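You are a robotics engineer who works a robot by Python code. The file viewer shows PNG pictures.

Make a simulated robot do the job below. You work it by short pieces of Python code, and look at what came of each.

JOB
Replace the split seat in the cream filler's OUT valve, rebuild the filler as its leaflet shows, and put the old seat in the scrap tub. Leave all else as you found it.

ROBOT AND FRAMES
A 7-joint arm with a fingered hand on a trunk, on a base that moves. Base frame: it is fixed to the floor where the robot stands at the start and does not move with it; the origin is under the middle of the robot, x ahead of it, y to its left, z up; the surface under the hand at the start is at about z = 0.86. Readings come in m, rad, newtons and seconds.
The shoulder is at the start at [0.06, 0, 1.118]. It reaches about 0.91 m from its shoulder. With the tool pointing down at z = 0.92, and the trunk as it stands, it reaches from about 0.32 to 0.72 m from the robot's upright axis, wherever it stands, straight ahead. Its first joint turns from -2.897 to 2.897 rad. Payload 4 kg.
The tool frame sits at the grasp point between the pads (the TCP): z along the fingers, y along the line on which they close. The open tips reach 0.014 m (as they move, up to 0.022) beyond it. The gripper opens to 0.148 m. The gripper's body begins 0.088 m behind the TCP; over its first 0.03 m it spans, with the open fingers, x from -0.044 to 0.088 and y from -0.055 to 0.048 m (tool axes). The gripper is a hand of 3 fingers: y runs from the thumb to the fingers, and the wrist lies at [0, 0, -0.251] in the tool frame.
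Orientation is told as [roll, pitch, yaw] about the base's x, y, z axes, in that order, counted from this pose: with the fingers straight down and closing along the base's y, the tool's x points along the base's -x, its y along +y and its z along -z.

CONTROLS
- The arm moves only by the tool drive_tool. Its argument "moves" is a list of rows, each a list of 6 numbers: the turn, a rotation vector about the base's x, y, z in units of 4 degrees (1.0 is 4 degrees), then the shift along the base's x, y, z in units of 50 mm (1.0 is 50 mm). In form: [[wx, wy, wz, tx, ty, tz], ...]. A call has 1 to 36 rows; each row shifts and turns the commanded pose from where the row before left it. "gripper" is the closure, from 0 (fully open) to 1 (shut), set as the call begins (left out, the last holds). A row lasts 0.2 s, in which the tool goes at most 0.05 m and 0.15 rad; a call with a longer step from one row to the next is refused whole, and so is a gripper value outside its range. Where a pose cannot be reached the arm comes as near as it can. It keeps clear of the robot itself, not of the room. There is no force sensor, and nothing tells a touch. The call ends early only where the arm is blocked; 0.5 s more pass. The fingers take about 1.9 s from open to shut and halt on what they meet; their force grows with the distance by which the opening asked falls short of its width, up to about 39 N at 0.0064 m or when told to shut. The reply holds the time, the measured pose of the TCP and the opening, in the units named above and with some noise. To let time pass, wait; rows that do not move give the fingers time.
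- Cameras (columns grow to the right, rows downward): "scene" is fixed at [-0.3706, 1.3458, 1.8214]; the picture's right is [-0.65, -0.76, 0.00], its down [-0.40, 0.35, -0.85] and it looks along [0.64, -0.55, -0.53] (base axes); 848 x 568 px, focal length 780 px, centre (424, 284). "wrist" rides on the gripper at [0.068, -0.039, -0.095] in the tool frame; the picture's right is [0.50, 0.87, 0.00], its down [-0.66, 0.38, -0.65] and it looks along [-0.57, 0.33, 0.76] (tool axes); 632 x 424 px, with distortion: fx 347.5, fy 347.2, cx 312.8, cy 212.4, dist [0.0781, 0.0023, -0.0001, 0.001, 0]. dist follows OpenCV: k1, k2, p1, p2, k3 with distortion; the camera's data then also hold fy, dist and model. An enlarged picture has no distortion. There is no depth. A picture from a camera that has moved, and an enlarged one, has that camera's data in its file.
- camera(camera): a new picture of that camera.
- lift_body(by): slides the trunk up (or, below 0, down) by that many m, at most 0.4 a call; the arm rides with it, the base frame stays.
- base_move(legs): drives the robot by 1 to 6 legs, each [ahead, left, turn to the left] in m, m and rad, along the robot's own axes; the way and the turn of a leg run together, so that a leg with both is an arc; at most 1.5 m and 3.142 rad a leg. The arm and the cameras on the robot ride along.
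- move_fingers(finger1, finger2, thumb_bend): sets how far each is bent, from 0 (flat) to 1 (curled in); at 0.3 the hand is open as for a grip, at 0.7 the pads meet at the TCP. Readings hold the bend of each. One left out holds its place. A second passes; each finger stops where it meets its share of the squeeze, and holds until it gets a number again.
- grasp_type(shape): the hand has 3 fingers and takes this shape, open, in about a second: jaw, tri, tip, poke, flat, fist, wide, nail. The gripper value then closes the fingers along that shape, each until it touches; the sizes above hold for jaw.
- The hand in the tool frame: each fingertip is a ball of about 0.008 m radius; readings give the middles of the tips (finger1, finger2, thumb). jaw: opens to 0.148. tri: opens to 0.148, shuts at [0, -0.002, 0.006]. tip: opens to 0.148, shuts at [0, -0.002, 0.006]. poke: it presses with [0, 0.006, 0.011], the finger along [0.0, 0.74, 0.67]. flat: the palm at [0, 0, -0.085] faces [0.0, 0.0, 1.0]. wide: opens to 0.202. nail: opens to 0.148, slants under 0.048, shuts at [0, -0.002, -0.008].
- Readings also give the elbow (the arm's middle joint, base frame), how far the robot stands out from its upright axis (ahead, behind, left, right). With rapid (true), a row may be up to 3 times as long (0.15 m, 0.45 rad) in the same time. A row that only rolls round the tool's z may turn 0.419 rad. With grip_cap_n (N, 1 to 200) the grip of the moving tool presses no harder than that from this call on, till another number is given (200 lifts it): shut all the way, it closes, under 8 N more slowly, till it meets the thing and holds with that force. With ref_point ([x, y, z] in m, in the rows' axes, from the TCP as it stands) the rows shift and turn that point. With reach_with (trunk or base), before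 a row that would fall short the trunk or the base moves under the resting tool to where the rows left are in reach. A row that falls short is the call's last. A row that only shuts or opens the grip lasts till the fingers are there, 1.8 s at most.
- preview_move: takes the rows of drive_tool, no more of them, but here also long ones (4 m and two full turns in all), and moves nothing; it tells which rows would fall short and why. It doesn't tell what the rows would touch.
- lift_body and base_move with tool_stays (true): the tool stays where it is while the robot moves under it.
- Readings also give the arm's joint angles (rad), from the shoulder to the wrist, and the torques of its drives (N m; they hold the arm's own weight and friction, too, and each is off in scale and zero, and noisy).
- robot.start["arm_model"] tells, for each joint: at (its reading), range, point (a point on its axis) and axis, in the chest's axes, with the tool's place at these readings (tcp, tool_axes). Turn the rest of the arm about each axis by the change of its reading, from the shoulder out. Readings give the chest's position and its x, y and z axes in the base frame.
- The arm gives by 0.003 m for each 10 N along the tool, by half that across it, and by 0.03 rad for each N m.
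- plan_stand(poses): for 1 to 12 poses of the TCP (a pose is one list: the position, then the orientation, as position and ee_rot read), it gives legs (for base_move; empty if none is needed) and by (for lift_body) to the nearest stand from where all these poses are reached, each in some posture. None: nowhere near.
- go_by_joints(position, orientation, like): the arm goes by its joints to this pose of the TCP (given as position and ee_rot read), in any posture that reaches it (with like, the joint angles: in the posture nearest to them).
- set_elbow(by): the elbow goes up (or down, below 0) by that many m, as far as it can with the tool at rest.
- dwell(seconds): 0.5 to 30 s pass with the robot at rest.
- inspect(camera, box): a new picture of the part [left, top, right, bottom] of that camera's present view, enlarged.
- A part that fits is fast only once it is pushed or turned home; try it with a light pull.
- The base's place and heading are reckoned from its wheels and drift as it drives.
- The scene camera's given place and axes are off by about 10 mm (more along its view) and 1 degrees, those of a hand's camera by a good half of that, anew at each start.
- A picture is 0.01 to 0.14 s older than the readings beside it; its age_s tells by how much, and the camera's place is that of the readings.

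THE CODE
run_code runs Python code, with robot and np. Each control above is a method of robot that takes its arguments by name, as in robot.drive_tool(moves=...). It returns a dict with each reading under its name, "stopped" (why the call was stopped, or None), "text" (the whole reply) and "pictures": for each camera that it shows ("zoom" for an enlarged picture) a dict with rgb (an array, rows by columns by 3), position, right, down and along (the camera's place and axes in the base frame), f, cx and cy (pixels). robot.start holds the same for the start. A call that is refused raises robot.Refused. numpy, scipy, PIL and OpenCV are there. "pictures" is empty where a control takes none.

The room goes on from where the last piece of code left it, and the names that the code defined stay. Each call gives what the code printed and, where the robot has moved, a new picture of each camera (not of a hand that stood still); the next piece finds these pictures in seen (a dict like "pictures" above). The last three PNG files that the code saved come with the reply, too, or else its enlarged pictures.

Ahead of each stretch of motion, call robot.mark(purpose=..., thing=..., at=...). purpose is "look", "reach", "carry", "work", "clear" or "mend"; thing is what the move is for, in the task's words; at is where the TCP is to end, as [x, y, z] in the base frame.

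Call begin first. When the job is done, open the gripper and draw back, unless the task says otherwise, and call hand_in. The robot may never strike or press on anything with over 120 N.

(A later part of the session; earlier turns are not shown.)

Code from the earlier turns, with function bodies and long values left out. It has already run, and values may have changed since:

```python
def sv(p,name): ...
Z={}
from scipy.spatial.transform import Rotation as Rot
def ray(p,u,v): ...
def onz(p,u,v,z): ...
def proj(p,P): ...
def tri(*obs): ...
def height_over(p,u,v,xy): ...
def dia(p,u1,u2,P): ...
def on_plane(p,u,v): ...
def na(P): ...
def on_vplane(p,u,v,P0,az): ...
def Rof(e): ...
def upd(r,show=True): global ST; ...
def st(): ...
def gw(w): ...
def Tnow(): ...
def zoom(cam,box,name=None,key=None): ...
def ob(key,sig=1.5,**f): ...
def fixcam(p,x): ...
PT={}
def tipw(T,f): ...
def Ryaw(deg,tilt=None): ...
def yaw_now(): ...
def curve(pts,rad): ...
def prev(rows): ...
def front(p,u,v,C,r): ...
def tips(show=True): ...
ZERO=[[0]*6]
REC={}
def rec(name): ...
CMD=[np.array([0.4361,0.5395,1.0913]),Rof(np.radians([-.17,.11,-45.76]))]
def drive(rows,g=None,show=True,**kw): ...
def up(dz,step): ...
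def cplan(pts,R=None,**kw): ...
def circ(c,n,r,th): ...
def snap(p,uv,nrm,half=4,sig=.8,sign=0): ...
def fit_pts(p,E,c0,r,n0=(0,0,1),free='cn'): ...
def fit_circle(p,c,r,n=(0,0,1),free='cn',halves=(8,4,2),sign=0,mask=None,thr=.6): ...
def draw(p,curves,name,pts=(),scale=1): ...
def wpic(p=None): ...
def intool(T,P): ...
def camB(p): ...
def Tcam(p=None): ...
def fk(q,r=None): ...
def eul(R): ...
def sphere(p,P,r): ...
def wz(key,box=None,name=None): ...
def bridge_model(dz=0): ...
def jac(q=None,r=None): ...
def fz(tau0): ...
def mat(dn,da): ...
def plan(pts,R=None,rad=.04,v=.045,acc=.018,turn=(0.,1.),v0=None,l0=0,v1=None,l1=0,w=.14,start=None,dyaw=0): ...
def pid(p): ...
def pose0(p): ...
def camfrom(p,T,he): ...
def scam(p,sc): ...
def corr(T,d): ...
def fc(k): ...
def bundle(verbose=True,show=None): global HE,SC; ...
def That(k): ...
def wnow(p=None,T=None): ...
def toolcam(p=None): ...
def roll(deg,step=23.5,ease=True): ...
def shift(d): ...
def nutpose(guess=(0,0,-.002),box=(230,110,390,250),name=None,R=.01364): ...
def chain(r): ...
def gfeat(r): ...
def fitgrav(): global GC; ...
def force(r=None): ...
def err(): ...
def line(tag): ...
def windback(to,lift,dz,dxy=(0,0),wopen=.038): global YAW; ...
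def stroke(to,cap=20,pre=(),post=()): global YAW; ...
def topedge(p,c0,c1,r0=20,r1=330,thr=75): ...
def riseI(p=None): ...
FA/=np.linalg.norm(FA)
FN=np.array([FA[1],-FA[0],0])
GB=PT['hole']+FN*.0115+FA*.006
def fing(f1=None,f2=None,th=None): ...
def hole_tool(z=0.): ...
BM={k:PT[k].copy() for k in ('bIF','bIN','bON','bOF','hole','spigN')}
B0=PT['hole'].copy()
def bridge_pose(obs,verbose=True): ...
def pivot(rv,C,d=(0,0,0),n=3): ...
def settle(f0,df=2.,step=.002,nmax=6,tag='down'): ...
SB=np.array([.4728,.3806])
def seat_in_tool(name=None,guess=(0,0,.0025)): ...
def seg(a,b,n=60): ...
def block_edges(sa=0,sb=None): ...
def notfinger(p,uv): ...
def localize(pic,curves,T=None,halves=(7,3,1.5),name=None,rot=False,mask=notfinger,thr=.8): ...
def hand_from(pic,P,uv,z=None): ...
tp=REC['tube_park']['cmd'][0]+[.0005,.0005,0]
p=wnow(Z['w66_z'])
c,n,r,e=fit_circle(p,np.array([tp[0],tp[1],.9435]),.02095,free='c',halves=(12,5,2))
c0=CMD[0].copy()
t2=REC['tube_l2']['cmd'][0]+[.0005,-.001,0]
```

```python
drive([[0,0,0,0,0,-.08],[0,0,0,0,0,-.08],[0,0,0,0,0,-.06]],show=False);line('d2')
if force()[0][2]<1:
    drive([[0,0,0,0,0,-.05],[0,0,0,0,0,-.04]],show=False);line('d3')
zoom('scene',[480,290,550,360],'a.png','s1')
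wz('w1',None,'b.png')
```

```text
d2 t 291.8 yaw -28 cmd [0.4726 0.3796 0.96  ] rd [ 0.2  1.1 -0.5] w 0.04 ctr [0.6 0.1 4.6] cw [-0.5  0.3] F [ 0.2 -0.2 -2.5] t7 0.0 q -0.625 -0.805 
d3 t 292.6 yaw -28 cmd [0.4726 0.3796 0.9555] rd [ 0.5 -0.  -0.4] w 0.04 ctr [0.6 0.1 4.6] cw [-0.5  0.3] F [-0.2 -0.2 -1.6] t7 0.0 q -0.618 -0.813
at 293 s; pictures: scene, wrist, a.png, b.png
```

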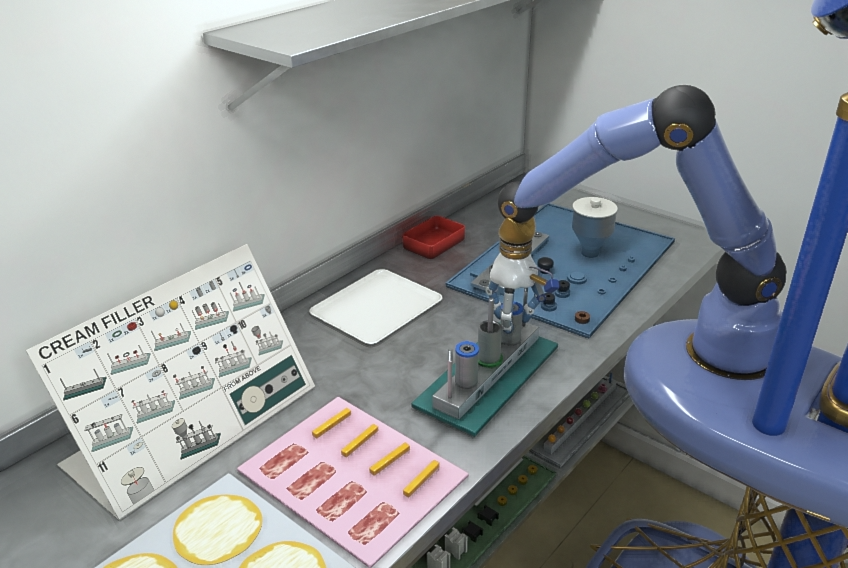

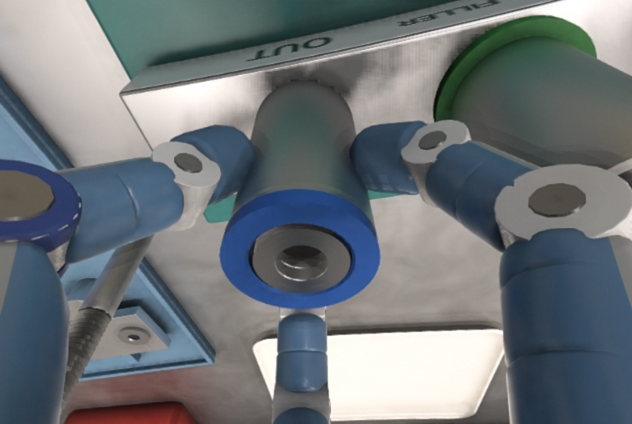

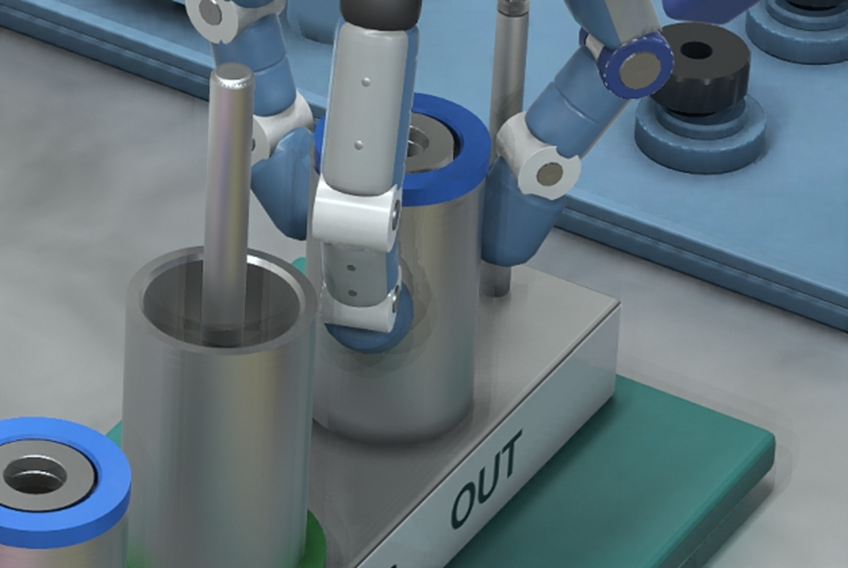

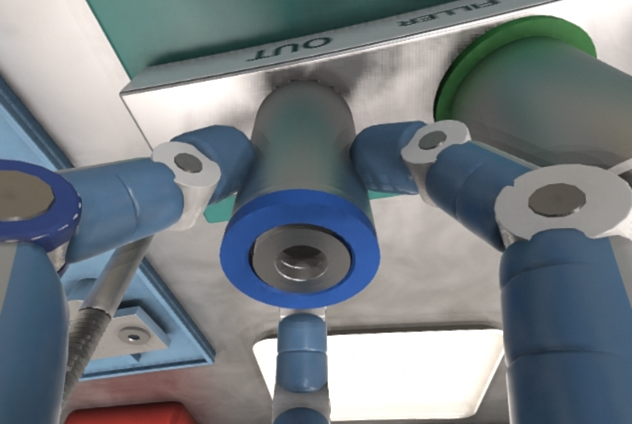

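```python
robot.mark(purpose="work",thing="OUT tube with blue ring",at=[0.4726,0.3796,0.953])
drive([[0,0,0,0,0,-.05]],show=False);line('d4')
zoom('scene',[480,290,550,360],'a.png','s2')
print([ (k,Z[k].get('cam'),) for k in Z.keys()])
```

```text
d4 t 293.0 yaw -28 cmd [0.4726 0.3796 0.953 ] rd [-0.7  0.6  1.3] w 0.04 ctr [0.6 0.1 4.4] cw [-0.4  0.4] F [-0.8 -0.8  2.8] t7 -0.04 q -0.616 -0.815 
[('w0_filler', 'wrist'), ('w0_mat', 'wrist'), ('w0_back', 'wrist'), ('s_fill', 'scene'), ('s_mat', 'scene'), ('s_out', 'scene'), ('s_in', 'scene'), ('s_hop', 'scene'), ('s_body', 'scene'), ('s_hand', 'scene'), ('s_disc', 'scene'), ('s_base', 'scene'), ('s_pegs', 'scene'), ('w0_pegs', 'wrist'), ('w1_out', 'wrist'), ('w1_hop', 'wrist'), ('w1_mat', 'wrist'), ('s_hand1', 'scene'), ('s_hand2', 'scene'), ('w2_out', 'wrist'), ('w2_hop', 'wrist'), ('w2_bars', 'wrist'), ('w3_in', 'wrist'), ('w3_out', 'wrist'), ('s_nohop', 'scene'), ('w4_knob', 'wrist'), ('s_hand4', 'scene'), ('w4', 'wrist'), ('w5', 'wrist'), ('w5_rod', 'wrist'), ('s_rod', 'scene'), ('w6', 'wrist'), ('w7', 'wrist'), ('w7_nut', 'wrist'), ('s_nutI', 'scene'), ('w8_nut', 'wrist'), ('w9_nut', 'wrist'), ('w10_nut', 'wrist'), ('w11_nut', 'wrist'), ('nutI_hover', 'wrist'), ('w12', 'wrist'), ('w12_z', 'wrist'), ('w13', 'wrist'), ('w13_z', 'wrist'), ('s_nutIpark', 'scene'), ('w14', 'wrist'), ('w14_z', 'wrist'), ('w15', 'wrist'), ('w15_z', 'wrist'), ('w16', 'wrist'), ('w16_z', 'wrist'), ('w17', 'wrist'), ('s_nozpark', 'scene'), ('w18', 'wrist'), ('w18_z', 'wrist'), ('s_nutO', 'scene'), ('nutO_hover', 'wrist'), ('w19', 'wrist'), ('w19_z', 'wrist'), ('w20', 'wrist'), ('w20_z', 'wrist'), ('s_nutOpark', 'scene'), ('w21', 'wrist'), ('w21_z', 'wrist'), ('w21_h', 'wrist'), ('w22', 'wrist'), ('w23', 'wrist'), ('w23_z', 'wrist'), ('w24_z',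 'wrist'), ('w25', 'wrist'), ('w26_z', 'wrist'), ('w27_z', 'wrist'), ('w28_z', 'wrist'), ('s_b1', 'scene'), ('s_b2', 'scene'), ('w28', 'wrist'), ('w29', 'wrist'), ('w29_z', 'wrist'), ('s_b3', 'scene'), ('w30', 'wrist'), ('w30_z', 'wrist'), ('s_b4', 'scene'), ('w31', 'wrist'), ('s_b5', 'scene'), ('w32', 'wrist'), ('w33', 'wrist'), ('w34', 'wrist'), ('s_b6', 'scene'), ('s_b7', 'scene'), ('s_b8', 'scene'), ('s_b9', 'scene'), ('w35', 'wrist'), ('s_tubeO', 'scene'), ('w36', 'wrist'), ('w36_z', 'wrist'), ('w37', 'wrist'), ('w37_z', 'wrist'), ('w38_z', 'wrist'), ('s_seat0', 'scene'), ('w39', 'wrist'), ('w39_z', 'wrist'), ('s_ball', 'scene'), ('w40', 'wrist'), ('w40_z', 'wrist'), ('w41', 'wrist'), ('w41_z', 'wrist'), ('w42_z', 'wrist'), ('w43_z', 'wrist'), ('w44_z', 'wrist'), ('w45_z', 'wrist'), ('s_seat1', 'scene'), ('w46_z', 'wrist'), ('w47_z', 'wrist'), ('w47', 'wrist'), ('w48', 'wrist'), ('w48_z', 'wrist'), ('w49_z', 'wrist'), ('w50_z', 'wrist'), ('w51_z', 'wrist'), ('w52_z', 'wrist'), ('s_spigS', 'scene'), ('w53_z', 'wrist'), ('w54', 'wrist'), ('w54_z', 'wrist'), ('w55', 'wrist'), ('w55_z', 'wrist'), ('w55_s', 'wrist'), ('w56', 'wrist'), ('w56_z', 'wrist'), ('w57_z', 'wrist'), ('w58_z', 'wrist'), ('w59', 'wrist'), ('w59_z', 'wrist'), ('w60_z', 'wrist'), ('w61_z', 'wrist'), ('w62_z', 'wrist'), ('w63_z', 'wrist'), ('w64_z', 'wrist'), ('w65_z', 'wrist'), ('w66_z', 'wrist'), ('w67_z', 'wrist'), ('w68', 'wrist'), ('w68_z', 'wrist'), ('s_tube2', 'scene'), ('s1', 'scene'), ('w1', 'wrist'), ('s2', 'scene')]
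at 293 s; pictures: scene, wrist, a.png
```

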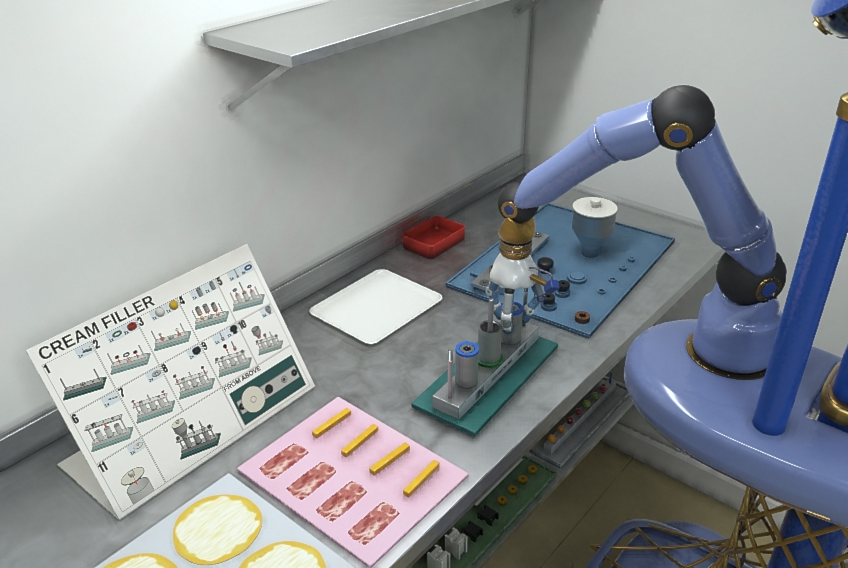

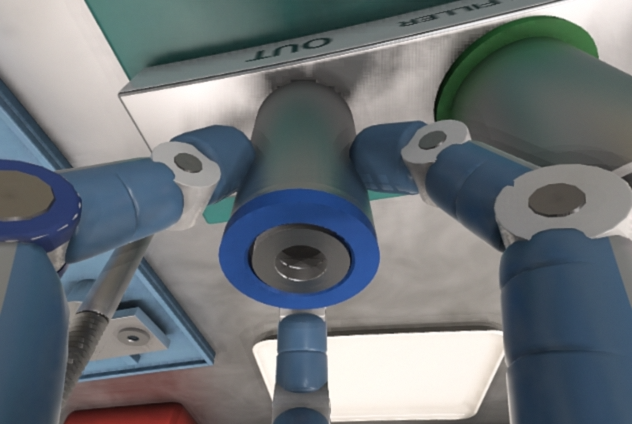

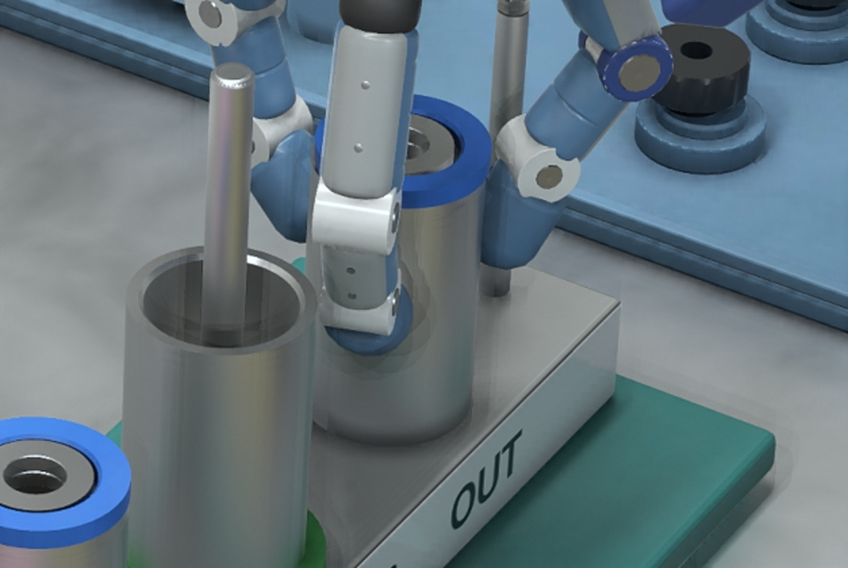

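```python
zoom('scene',[450,200,590,330],'a.png','s_bp')
from PIL import Image
ims=[Z[k]['rgb'] for k in ['w33','w34','w35']]+[REC['bridge_park']['wrist']['rgb']]
print([i.shape for i in ims])
Image.fromarray(np.vstack([np.hstack(ims[:2]),np.hstack(ims[2:])])).save('b.png')
ims=[REC[k]['wrist']['rgb'] for k in ['bridge_on2','bridge_l1','bridge_l2','bridge_l3']]
Image.fromarray(np.vstack([np.hstack(ims[:2]),np.hstack(ims[2:])])).save('c.png')
for k in ['bridge_on','bridge_on2','bridge_l1','bridge_l2','bridge_l3','bridge_park']:
    s=REC[k]['st'];print(k,REC[k]['cmd'][0],s['ee_rot'],s['bend'],s['fingertips'],s['gripper_width'])
print(PT)
```

```text
[(424, 632, 3), (424, 632, 3), (424, 632, 3), (424, 632, 3)]
bridge_on [0.4645 0.4664 0.9922] [0.003, -0.001, -1.342] [0.51, 0.5, 0.49] [[0.0364, 0.0222, 0.0065], [-0.0387, 0.0224, 0.0052], [-0.0001, -0.0462, 0.0065]] 0.0735
bridge_on2 [0.4641 0.4683 0.9862] [0.001, -0.004, -1.34] [0.51, 0.52, 0.5] [[0.0355, 0.022, 0.0058], [-0.0356, 0.0218, 0.0056], [0.0001, -0.0452, 0.0055]] 0.0701
bridge_l1 [0.4582 0.4684 0.9963] [-0.104, -0.028, -1.338] [0.49, 0.51, 0.67] [[0.0429, 0.0206, 0.0031], [-0.0378, 0.0222, 0.0043], [0.0003, -0.0333, 0.0156]] 0.0548
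bridge_l2 [0.4589 0.4686 1.0173] [-0.1, -0.028, -1.339] [0.49, 0.51, 0.67] [[0.0432, 0.0198, 0.0027], [-0.0394, 0.0212, 0.0039], [0.0003, -0.0333, 0.0156]] 0.0545
bridge_l3 [0.4589 0.4686 1.065 ] [-0.1, -0.028, -1.34] [0.49, 0.51, 0.67] [[0.0432, 0.0198, 0.0027], [-0.0394, 0.0212, 0.0039], [0.0003, -0.0333, 0.0156]] 0.0544
bridge_park [0.7289 0.1277 0.8852] [-0.231, -0.089, -1.315] [0.48, 0.48, 0.56] [[0.0442, 0.0225, 0.0009], [-0.0427, 0.0233, 0.005], [-0.0001, -0.0474, 0.0104]] 0.0696
{'bOF': array([0.5141, 0.3182, 0.9906]), 'bON': array([0.4623, 0.3066, 0.9907]), 'baseIN': array([0.3939, 0.5969, 0.9074]), 'baseON': array([0.461 , 0.3075, 0.9075]), 'lidk': array([0.436 , 0.5361, 1.1368]), 'noz': array([0.4726, 0.3801, 1.0758]), 'pegL': array([0.5608, 0.0565, 0.8811]), 'pegM': array([0.5444, 0.1288, 0.8805]), 'pegR': array([0.5295, 0.1927, 0.8812]), 'pin1': array([ 0.5155, -0.0565,  0.8805]), 'pin2': array([ 0.5269, -0.105 ,  0.8805]), 'ring1': array([0.4885, 0.0603, 0.8752]), 'ring2': array([0.5021, 0.0019, 0.8752]), 'seat': array([0.4746, 0.1189, 0.8826]), 'studO': array([0.4848, 0.327 , 1.0152]), 'f1a': array([0.2839, 0.0365, 1.3113]), 'f2a': array([0.4261, 0.0355, 1.3108]), 'f1b': array([0.3484, 0.2277, 1.3112]), 'f2b': array([0.4889, 0.2496, 1.3105]), 'bIF': array([0.4471, 0.6093, 0.9907]), 'bar1f': array([0.7407, 0.2231, 0.8785]), 'bar1n': array([0.6836, 0.2086, 0.8782]), 'bar2f': array([0.7877, 0.0272, 0.8769]), 'bar2n': array([0.7305, 0.0134, 0.8765]), 'studI': array([0.4244, 0.5892, 1.0152]), 'f1c': array([0.4201, 0.6016, 1.1601]), 'f3c': array([0.3859, 0.4842, 1.1601]), 'k1': array([0.4454, 0.4919, 1.0987]), 'k2': array([0.4897, 0.446 , 1.0989]), 'k3': array([0.4278, 0.4305, 1.0988]), 'bIN': array([0.3956, 0.5973, 0.9908]), 'hole': array([0.4547, 0.458 , 0.9907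]), 'rod': array([0.4553, 0.4579, 1.0456]), 'nutIp': array([0.5319, 0.1946, 0.8994]), 'spigN': array([0.4728, 0.3798, 1.0051])}
at 293 s; pictures: a.png, b.png, c.png
```

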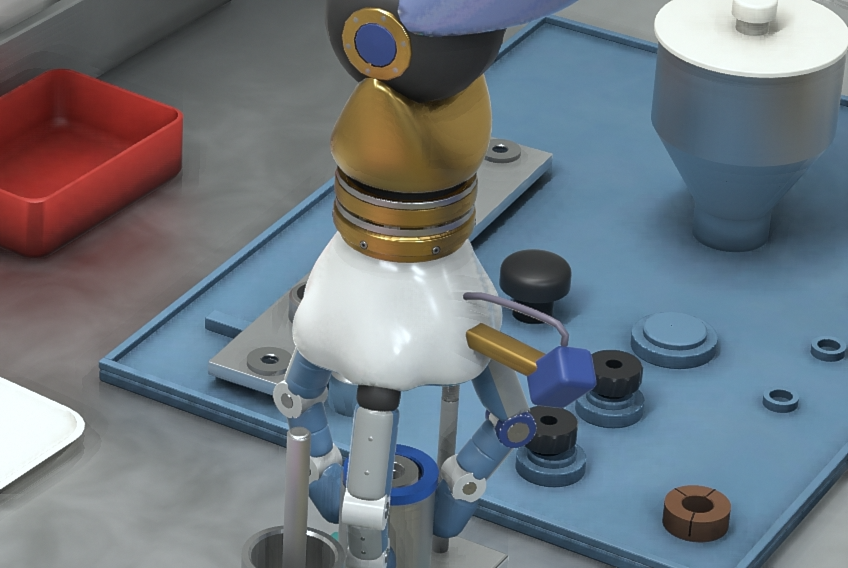

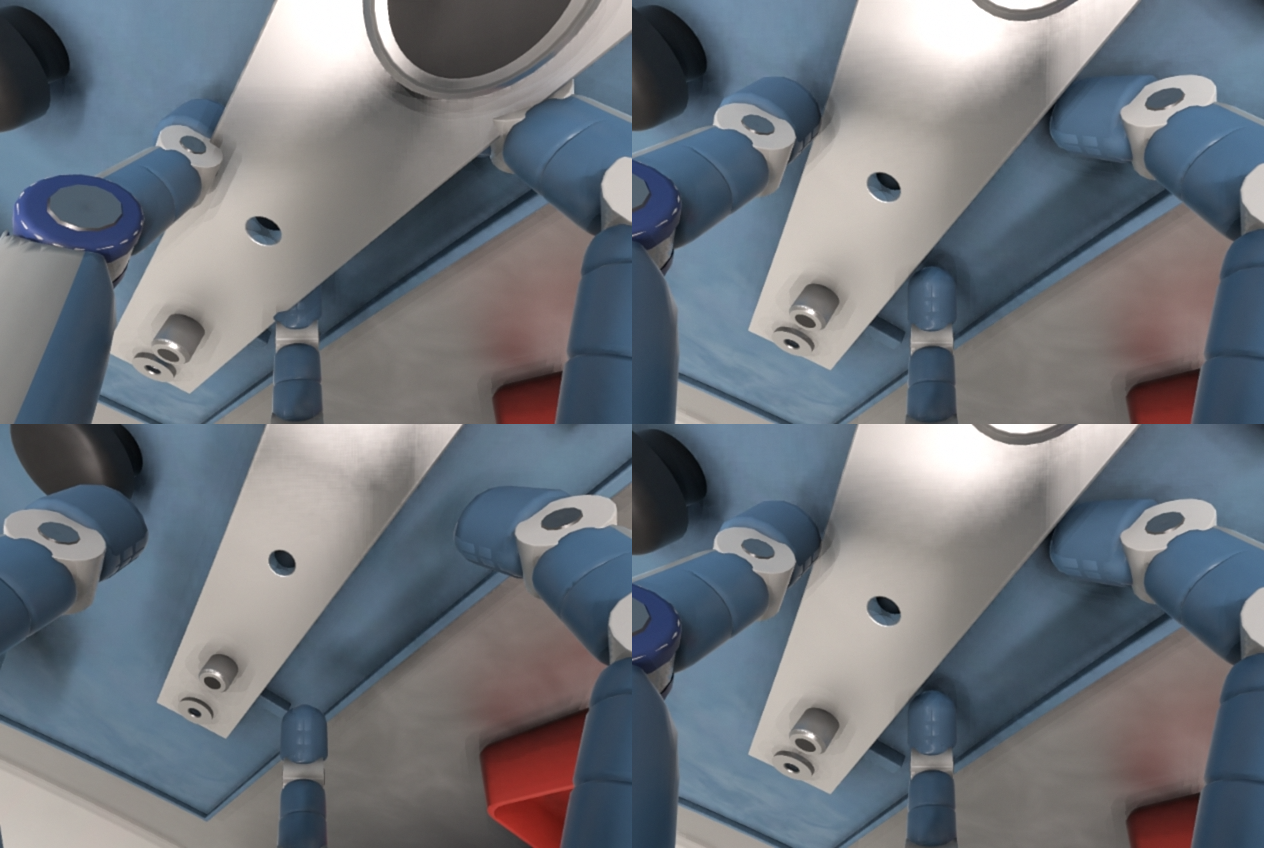

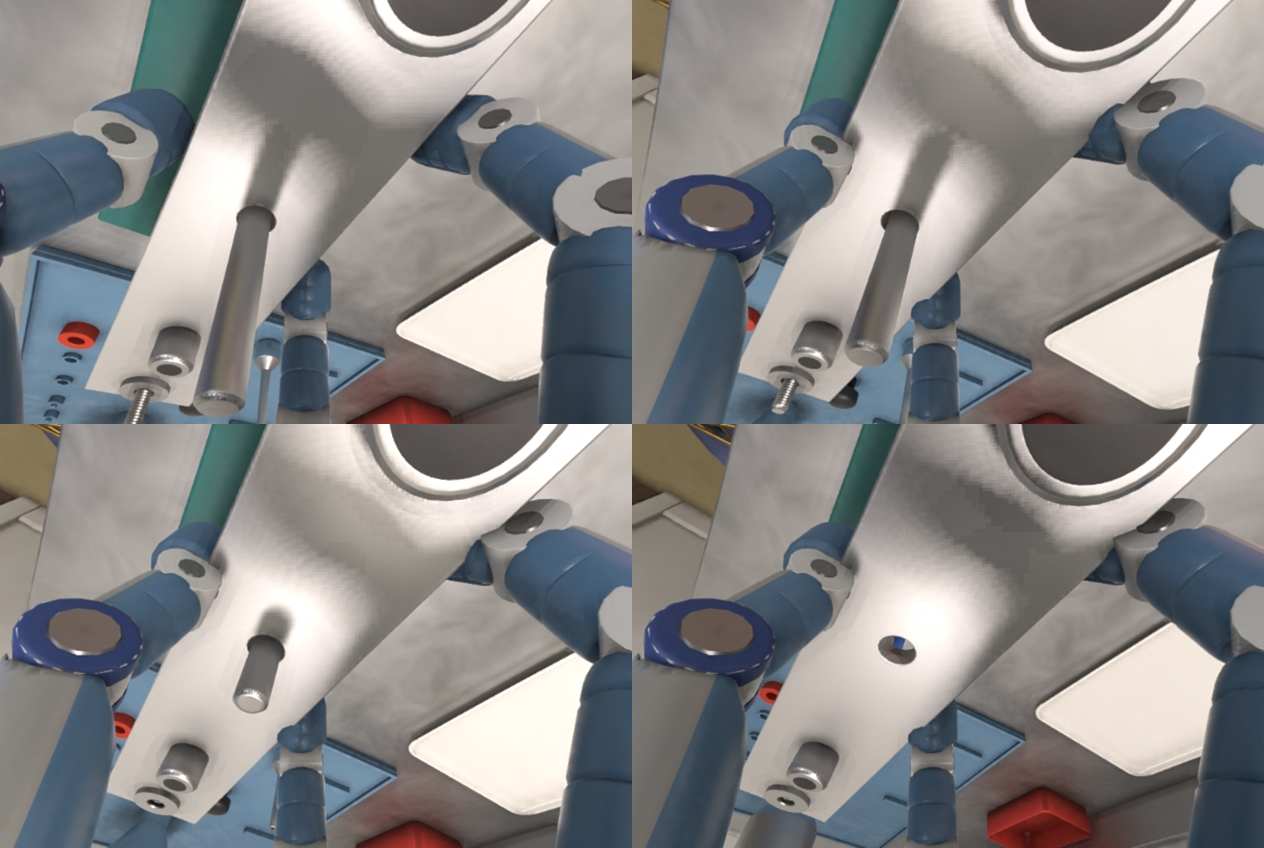

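```python
for k in ['s_b6','s_b7','s_b8','s_b9']:
    p=Z[k];print(k,p['f'],p['cx'],p['cy'],p['T'][0])
ims=[Z[k]['rgb'] for k in ['s_b6','s_b7','s_b8','s_b9']]
Image.fromarray(np.vstack([np.hstack(ims[:2]),np.hstack(ims[2:])])).save('a.png')
zoom('scene',[478,272,514,302],'b.png','s_wI')
zoom('scene',[515,215,551,245],'c.png','s_wO')
print(BM,B0,GB)
```

```text
s_b6 7386.7 -295.5 369.2 [0.7282 0.1277 0.8891]
s_b7 7386.7 -626.8 653.2 [0.7282 0.1277 0.8891]
s_b8 7386.7 -295.5 369.2 [0.7279 0.1288 0.9285]
s_b9 7386.7 -626.8 653.2 [0.7279 0.1288 0.9285]
{'bIF': array([0.4471, 0.6093, 0.9907]), 'bIN': array([0.3956, 0.5973, 0.9908]), 'bON': array([0.4623, 0.3066, 0.9907]), 'bOF': array([0.5141, 0.3182, 0.9906]), 'hole': array([0.4547, 0.458 , 0.9907]), 'spigN': array([0.4728, 0.3798, 1.0051])} [0.4547 0.458  0.9907] [0.4646 0.4664 0.991 ]
at 293 s; pictures: a.png, b.png, c.png
```

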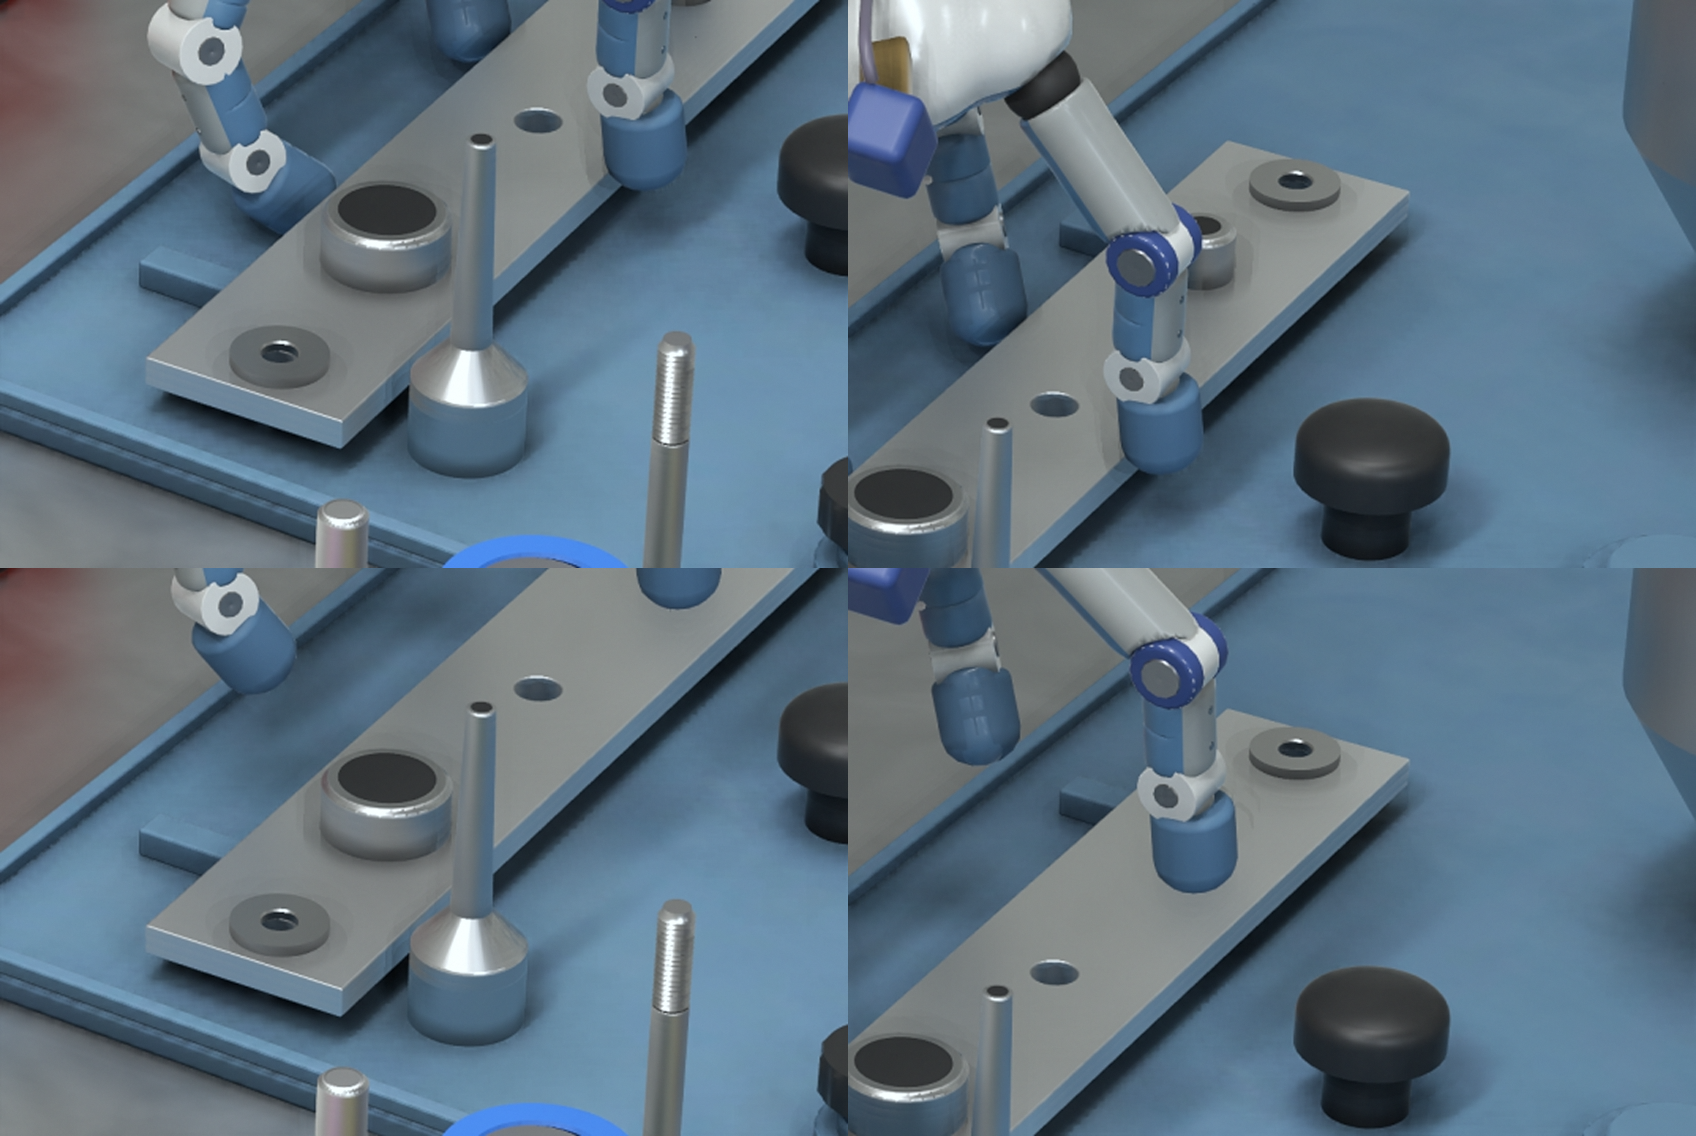

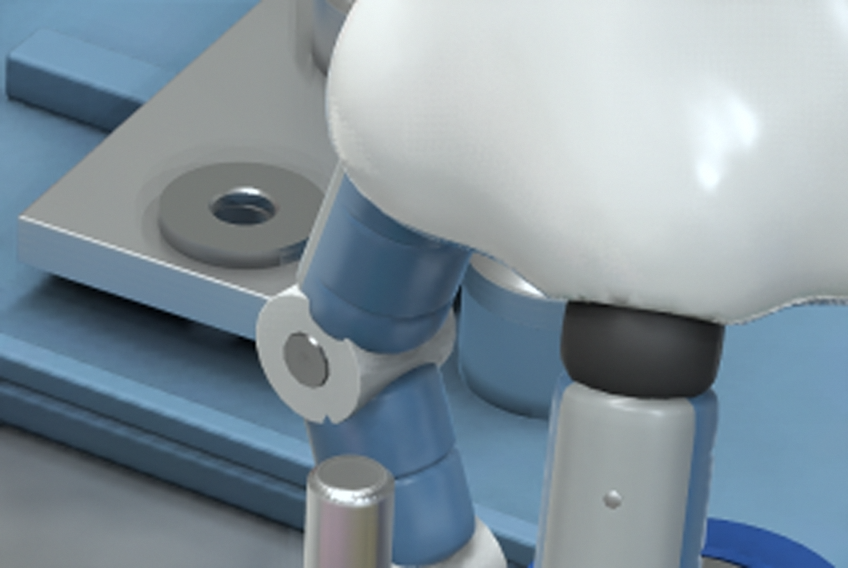

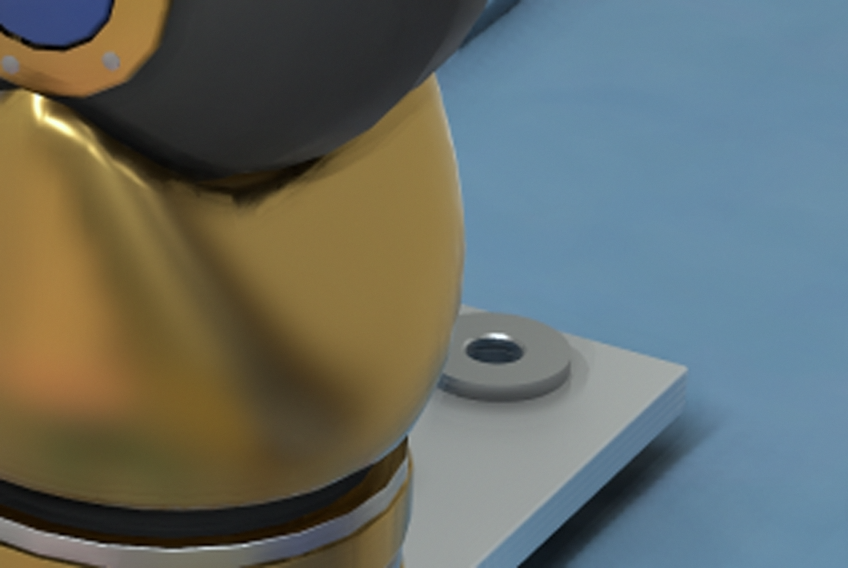

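```python
p8,p9=fc('s_b8'),fc('s_b9')
x=bridge_pose([('bIF',p8,146.5,359),('bIN',p8,342,421),('hole',p8,537.5,120.5),('bOF',p9,382,141),('bON',p9,562,191),('hole',p9,206,404)])
print(B0+x[:3])
zt=.8855
P={n:onz(p,u,v,zt) for n,p,u,v in [('bIF',p8,146.5,359),('bIN',p8,342,421),('hole',p8,537.5,120.5),('bOF',p9,382,141),('bON',p9,562,191)]}
ax=(P['bIF']+P['bIN']-P['bOF']-P['bON'])/2;print('len',np.linalg.norm(ax));ax/=np.linalg.norm(ax);nx=np.array([ax[1],-ax[0],0]);C=(P['bIF']+P['bIN']+P['bOF']+P['bON'])/4
print(C,P['hole'],np.degrees(np.arctan2(ax[1],ax[0])))
for k,v in P.items(): print(k,((v-C)@nx*1e3).round(1),((v-C)@ax*1e3).round(1))
for nm,p,u,v in [('wI',p8,279.5,350.5),('wO',p9,447,180.5)]:
    for h in (.003,.0035,.004):
        W=onz(p,u,v,zt+h);print(nm,h,((W-C)@nx*1e3).round(1),((W-C)@ax*1e3).round(1))
Cs=sum(BM[k] for k in ['bIF','bIN','bOF','bON'])/4
for k,v in list(BM.items())+[('studI',PT['studI']),('studO',PT['studO']),('rod',PT['rod'])]: print(k,((v-Cs)@FN*1e3).round(1),((v-Cs)@FA*1e3).round(1))
print('nozzle',((np.array([.638,.219,0])-C)@nx).round(4),((np.array([.638,.219,0])-C)@ax).round(4), onz(p8,467,443,.869))
Image.fromarray(p8['rgb'][300:420,200:380]).resize((900,600),Image.BICUBIC).save('a.png')
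Image.fromarray(p9['rgb'][120:240,370:550]).resize((900,600),Image.BICUBIC).save('b.png')
```

```text
shift n,a,z mm [ 171.4 -388.7 -101.6] turn about n,a,z deg [0.01 0.2  2.09] res [-0.  -0.4 -0.7 -0.3  0.7  0.6 -0.9 -0.4  0.  -0.5  0.9  1. ]
[0.7089 0.1177 0.8891]
len 0.29923450355627923
[0.7127 0.113  0.8855] [0.7133 0.1129 0.8855] 104.98767926766898
bIF 26.5 150.0
bIN -26.5 149.3
hole 0.5 -0.2
bOF 26.4 -149.6
bON -26.4 -149.6
wI 0.003 -0.8 134.0
wI 0.0035 -1.2 134.7
wI 0.004 -1.6 135.4
wO 0.003 -0.4 -133.7
wO 0.0035 -0.8 -132.9
wO 0.004 -1.2 -132.0
bIF 26.4 149.3
bIN -26.3 149.2
bON -26.6 -149.0
bOF 26.5 -149.4
hole -0.0 0.2
spigN 0.1 -80.2
studI -0.1 134.8
studO -0.1 -134.2
rod 0.6 -0.1
nozzle -0.0447 0.1217 [0.6392 0.2165 0.869 ]
at 293 s; pictures: a.png, b.png
```

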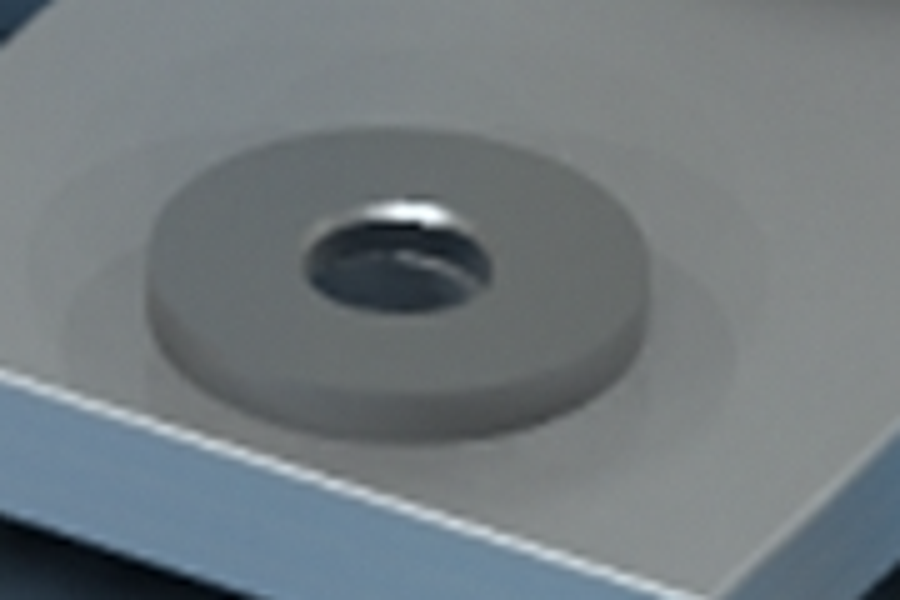

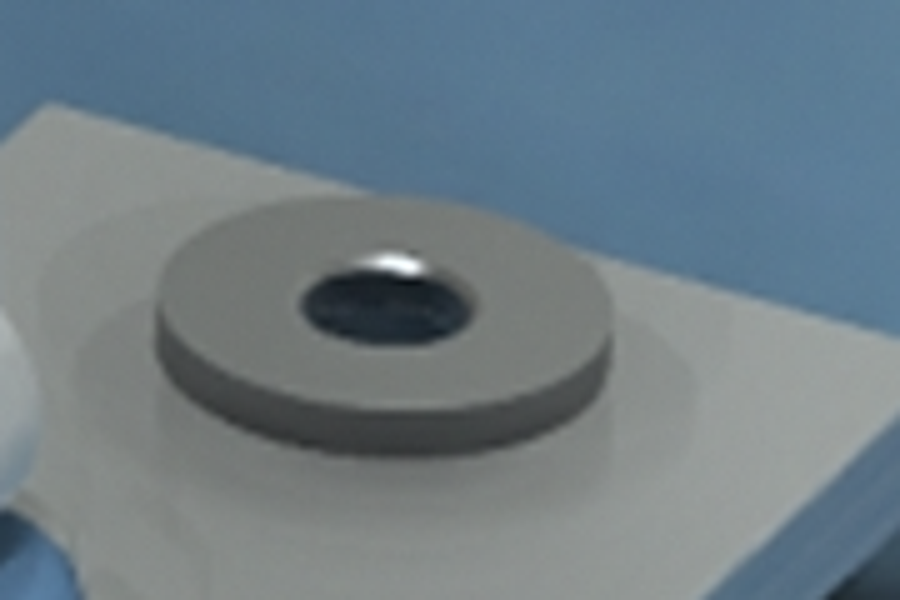

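```python
robot.mark(purpose="clear",thing="OUT tube with blue ring",at=[0.4726,0.3796,1.03])
drive(ZERO,g=gw(.058),show=False);line('open')
Cb=np.array([0.7135,0.1125,0]);ax=np.array([-0.2586,0.966,0]);nx=np.array([0.966,0.2586,0])
H=Cb+.0155*nx+.006*ax
Rb=Rot.from_rotvec(ax*np.radians(2)).as_matrix()@Ryaw(-75.0)
robot.mark(purpose="reach",thing="bridge plate",at=[H[0],H[1],0.906])
rows=cplan([[0.4726,0.3796,1.065],[0.62,0.22,1.05],[H[0],H[1],0.99],[H[0],H[1],0.906]],R=Rb,turn=(.2,.85),rad=.035,v0=.02,l0=.03,v1=.02,l1=.03)
P=CMD[0]+np.cumsum(rows[:,3:]*.05,0);print(P.round(3));prev(rows)
k=int(np.argmax(P[:,2]>1.0))+1
drive(rows,g=gw(.074),show=False) if False else None
print(k,len(rows))
```

```text
open t 294.2 yaw -28 cmd [0.4726 0.3796 0.953 ] rd [-0.8  0.8 -1.3] w 0.0572 ctr [ 0.3 -1.   5.9] cw [-0.7 -0.7] F [ 0.1  0.1 -0.4] t7 0.04 q -0.614 -0.817 
[[0.473 0.38  0.97 ]
 [0.473 0.38  0.99 ]
 [0.473 0.38  1.025]
 [0.486 0.365 1.061]
 [0.516 0.333 1.061]
 [0.546 0.3   1.057]
 [0.577 0.267 1.054]
 [0.607 0.234 1.051]
 [0.638 0.204 1.04 ]
 [0.669 0.176 1.023]
 [0.699 0.148 1.006]
 [0.724 0.125 0.978]
 [0.727 0.122 0.943]
 [0.727 0.122 0.923]
 [0.727 0.122 0.906]]
15 every row is in reach
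fingertips at the last pose, as now bent (base frame): [[0.735, 0.157, 0.899], [0.751, 0.097, 0.899], [0.691, 0.113, 0.901]]
3 15
at 294 s; pictures: scene, wrist
```

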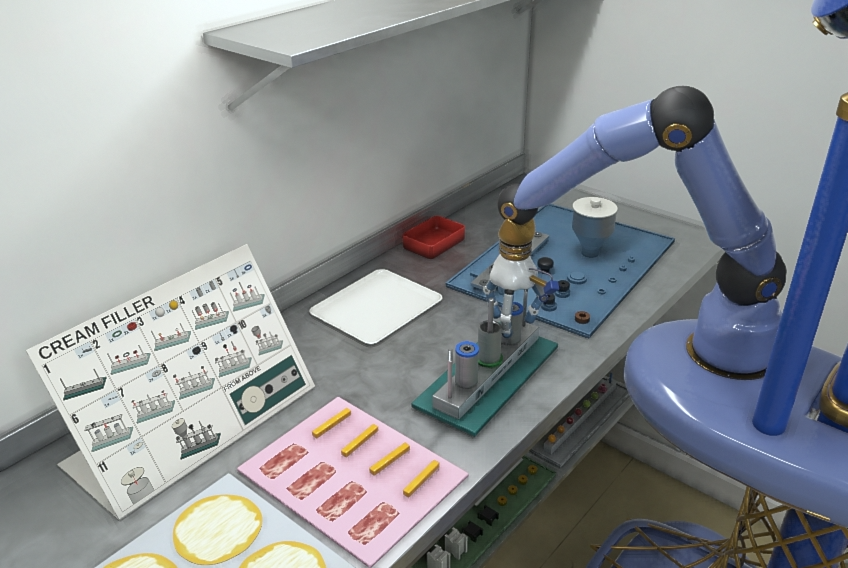

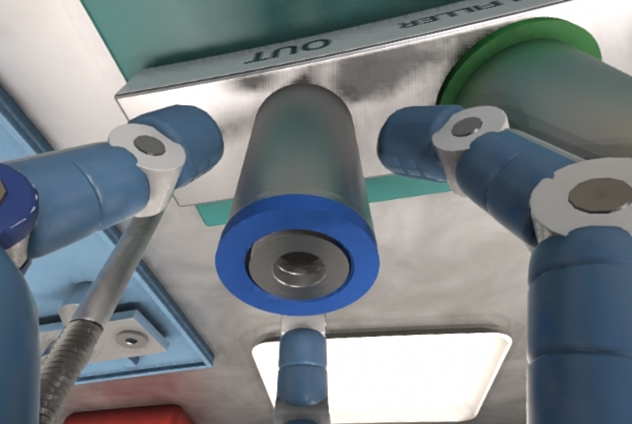

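```python
robot.mark(purpose="reach",thing="bridge plate",at=[H[0],H[1],0.92])
rows=cplan([[0.4726,0.3796,1.07],[0.62,0.22,1.05],[H[0],H[1],0.99],[H[0],H[1],0.92]],R=Rb,turn=(.2,.85),rad=.035,v0=.02,l0=.03,v1=.025,l1=.02)
drive(rows,show=False);YAW=-75.;line('hover')
wz('w70',None,'a.png')
zoom('scene',[480,290,550,360],'b.png','s_tube3')
zoom('scene',[440,310,530,400],'c.png','s_tube4')
```

```text
hover t 297.7 yaw -75 cmd [0.7269 0.1223 0.92  ] rd [-0.9 -0.5  0.5] w 0.0569 ctr [-0.8  0.   5.8] cw [ 0.  -0.8] F [ 0.1 -0.2 -0.2] t7 -0.02 q -0.724 -0.627
at 298 s; pictures: scene, wrist, a.png, b.png, c.png
```

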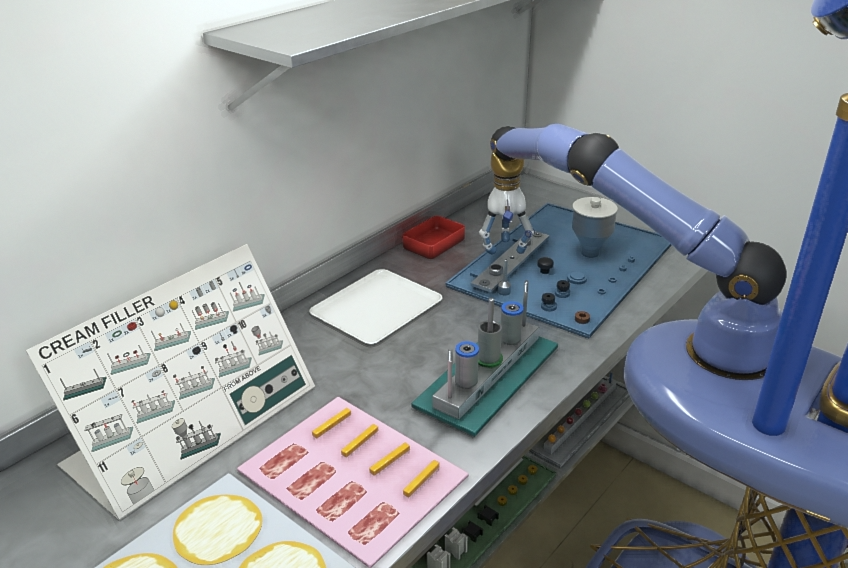

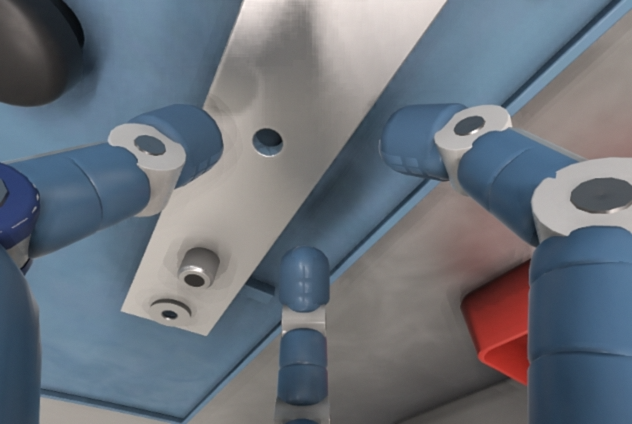

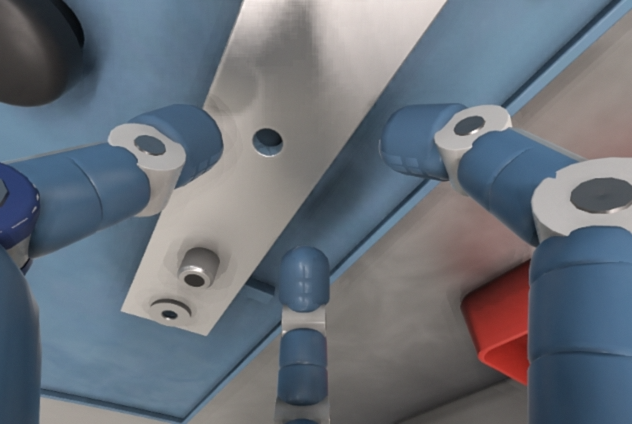

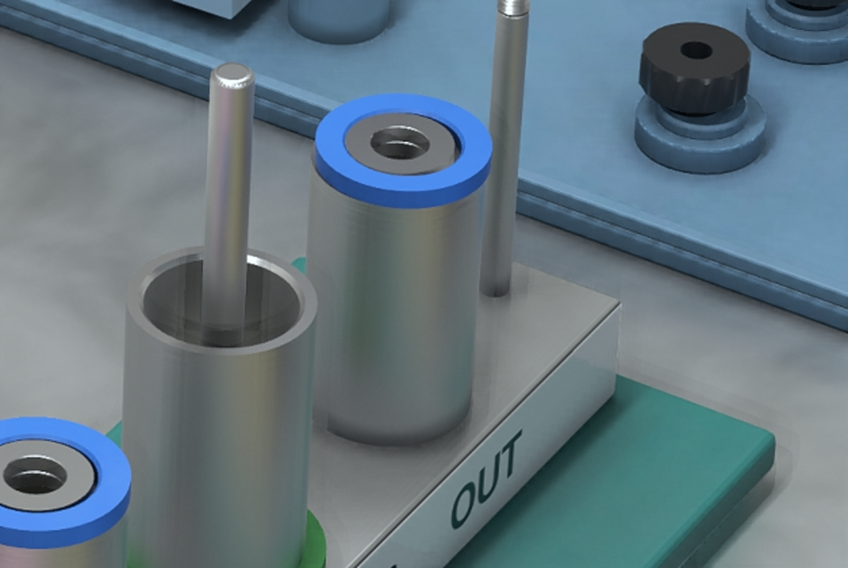

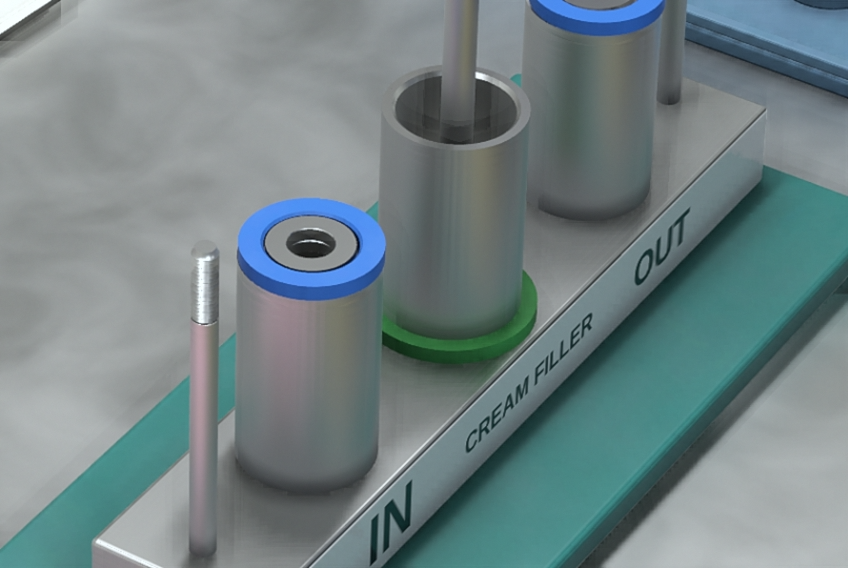

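```python
for k in ['s_tubeO','s_tube3']: print(k,Z[k]['f'],Z[k]['cx'],Z[k]['cy'])
for k in ['s_tubeO','s_tube3']:
    p=fc(k);c,n,r,e=fit_circle(p,np.array([.4728,.38,.9827]),.0215,free='r',halves=(6,3,2));print(k,c,r,e)
    Z[k+'_c']=p
a=Z['s_tubeO']['rgb'];b=Z['s_tube3']['rgb']
Image.fromarray(np.hstack([a,b])).save('a.png')
wz('w70z',[100,110,340,350],'b.png')
```

```text
s_tubeO 6331.4 -314.4 32.5
s_tube3 6331.4 -314.4 -48.7
s_tubeO [0.4724 0.3799 0.9827] 0.0209338124200253 2.9900080942028496e-05
s_tube3 [0.4719 0.3793 0.9827] 0.020929092902182634 2.5939986904290058e-05
at 298 s; pictures: a.png, b.png
```

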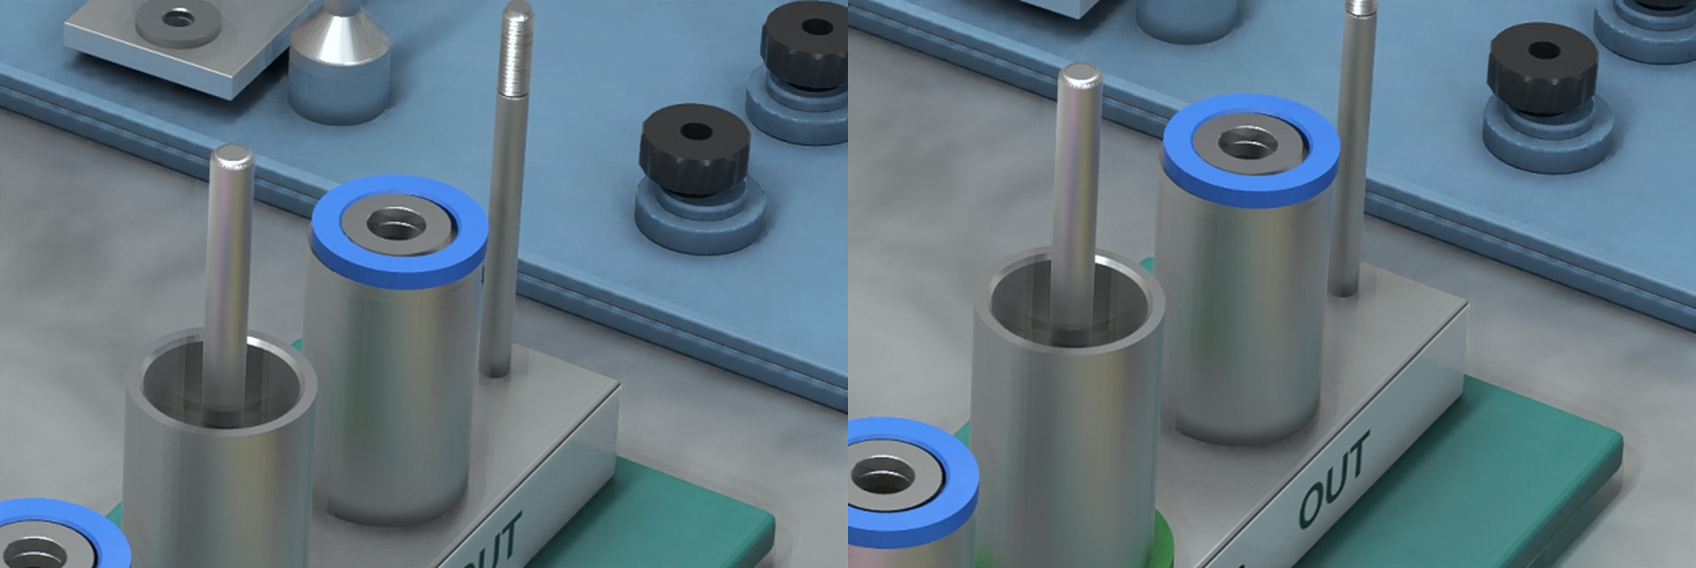

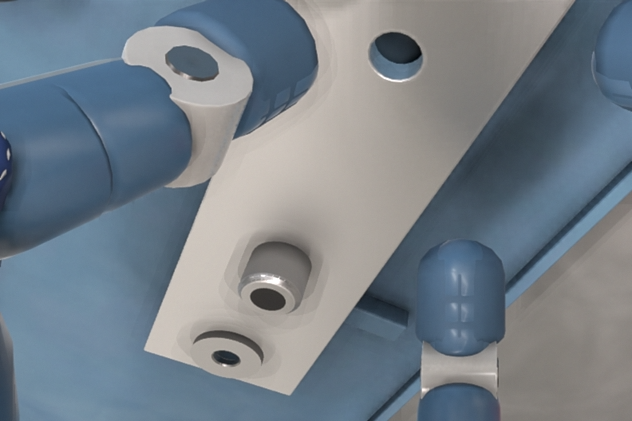

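```python
pz=wnow(Z['w70z']);pf=wnow(Z['w70'])
x=bridge_pose([('bON',pz,144.5,349),('bOF',pz,290.5,394.5),('hole',pz,396,56.5),('spigN',pz,268,298)])
print(B0+x[:3])
for nm,p,u,v in [('bON',pz,144.5,349),('bOF',pz,290.5,394.5),('hole',pz,396,56.5),('near',pf,243,0),('far',pf,447,0)]:
    W=onz(p,u,v,.886);print(nm,W,((W-Cb)@nx*1e3).round(1),((W-Cb)@ax*1e3).round(1))
```

```text
shift n,a,z mm [ 175.1 -395.3 -107.4] turn about n,a,z deg [-0.41  0.04  2.06] res [ 0.7 -0.  -1.1 -0.2 -0.1 -0.4  0.3  0.7]
[0.714  0.1121 0.8833]
bON [ 0.7263 -0.0364  0.886 ] -26.2 -147.1
bOF [ 0.7775 -0.0225  0.886 ] 26.9 -146.9
hole [0.7134 0.1134 0.886 ] 0.2 0.8
near [0.6775 0.1444 0.886 ] -26.5 40.1
far [0.7207 0.1875 0.886 ] 26.3 70.6
at 298 s; pictures: none, as the robot has not moved
```

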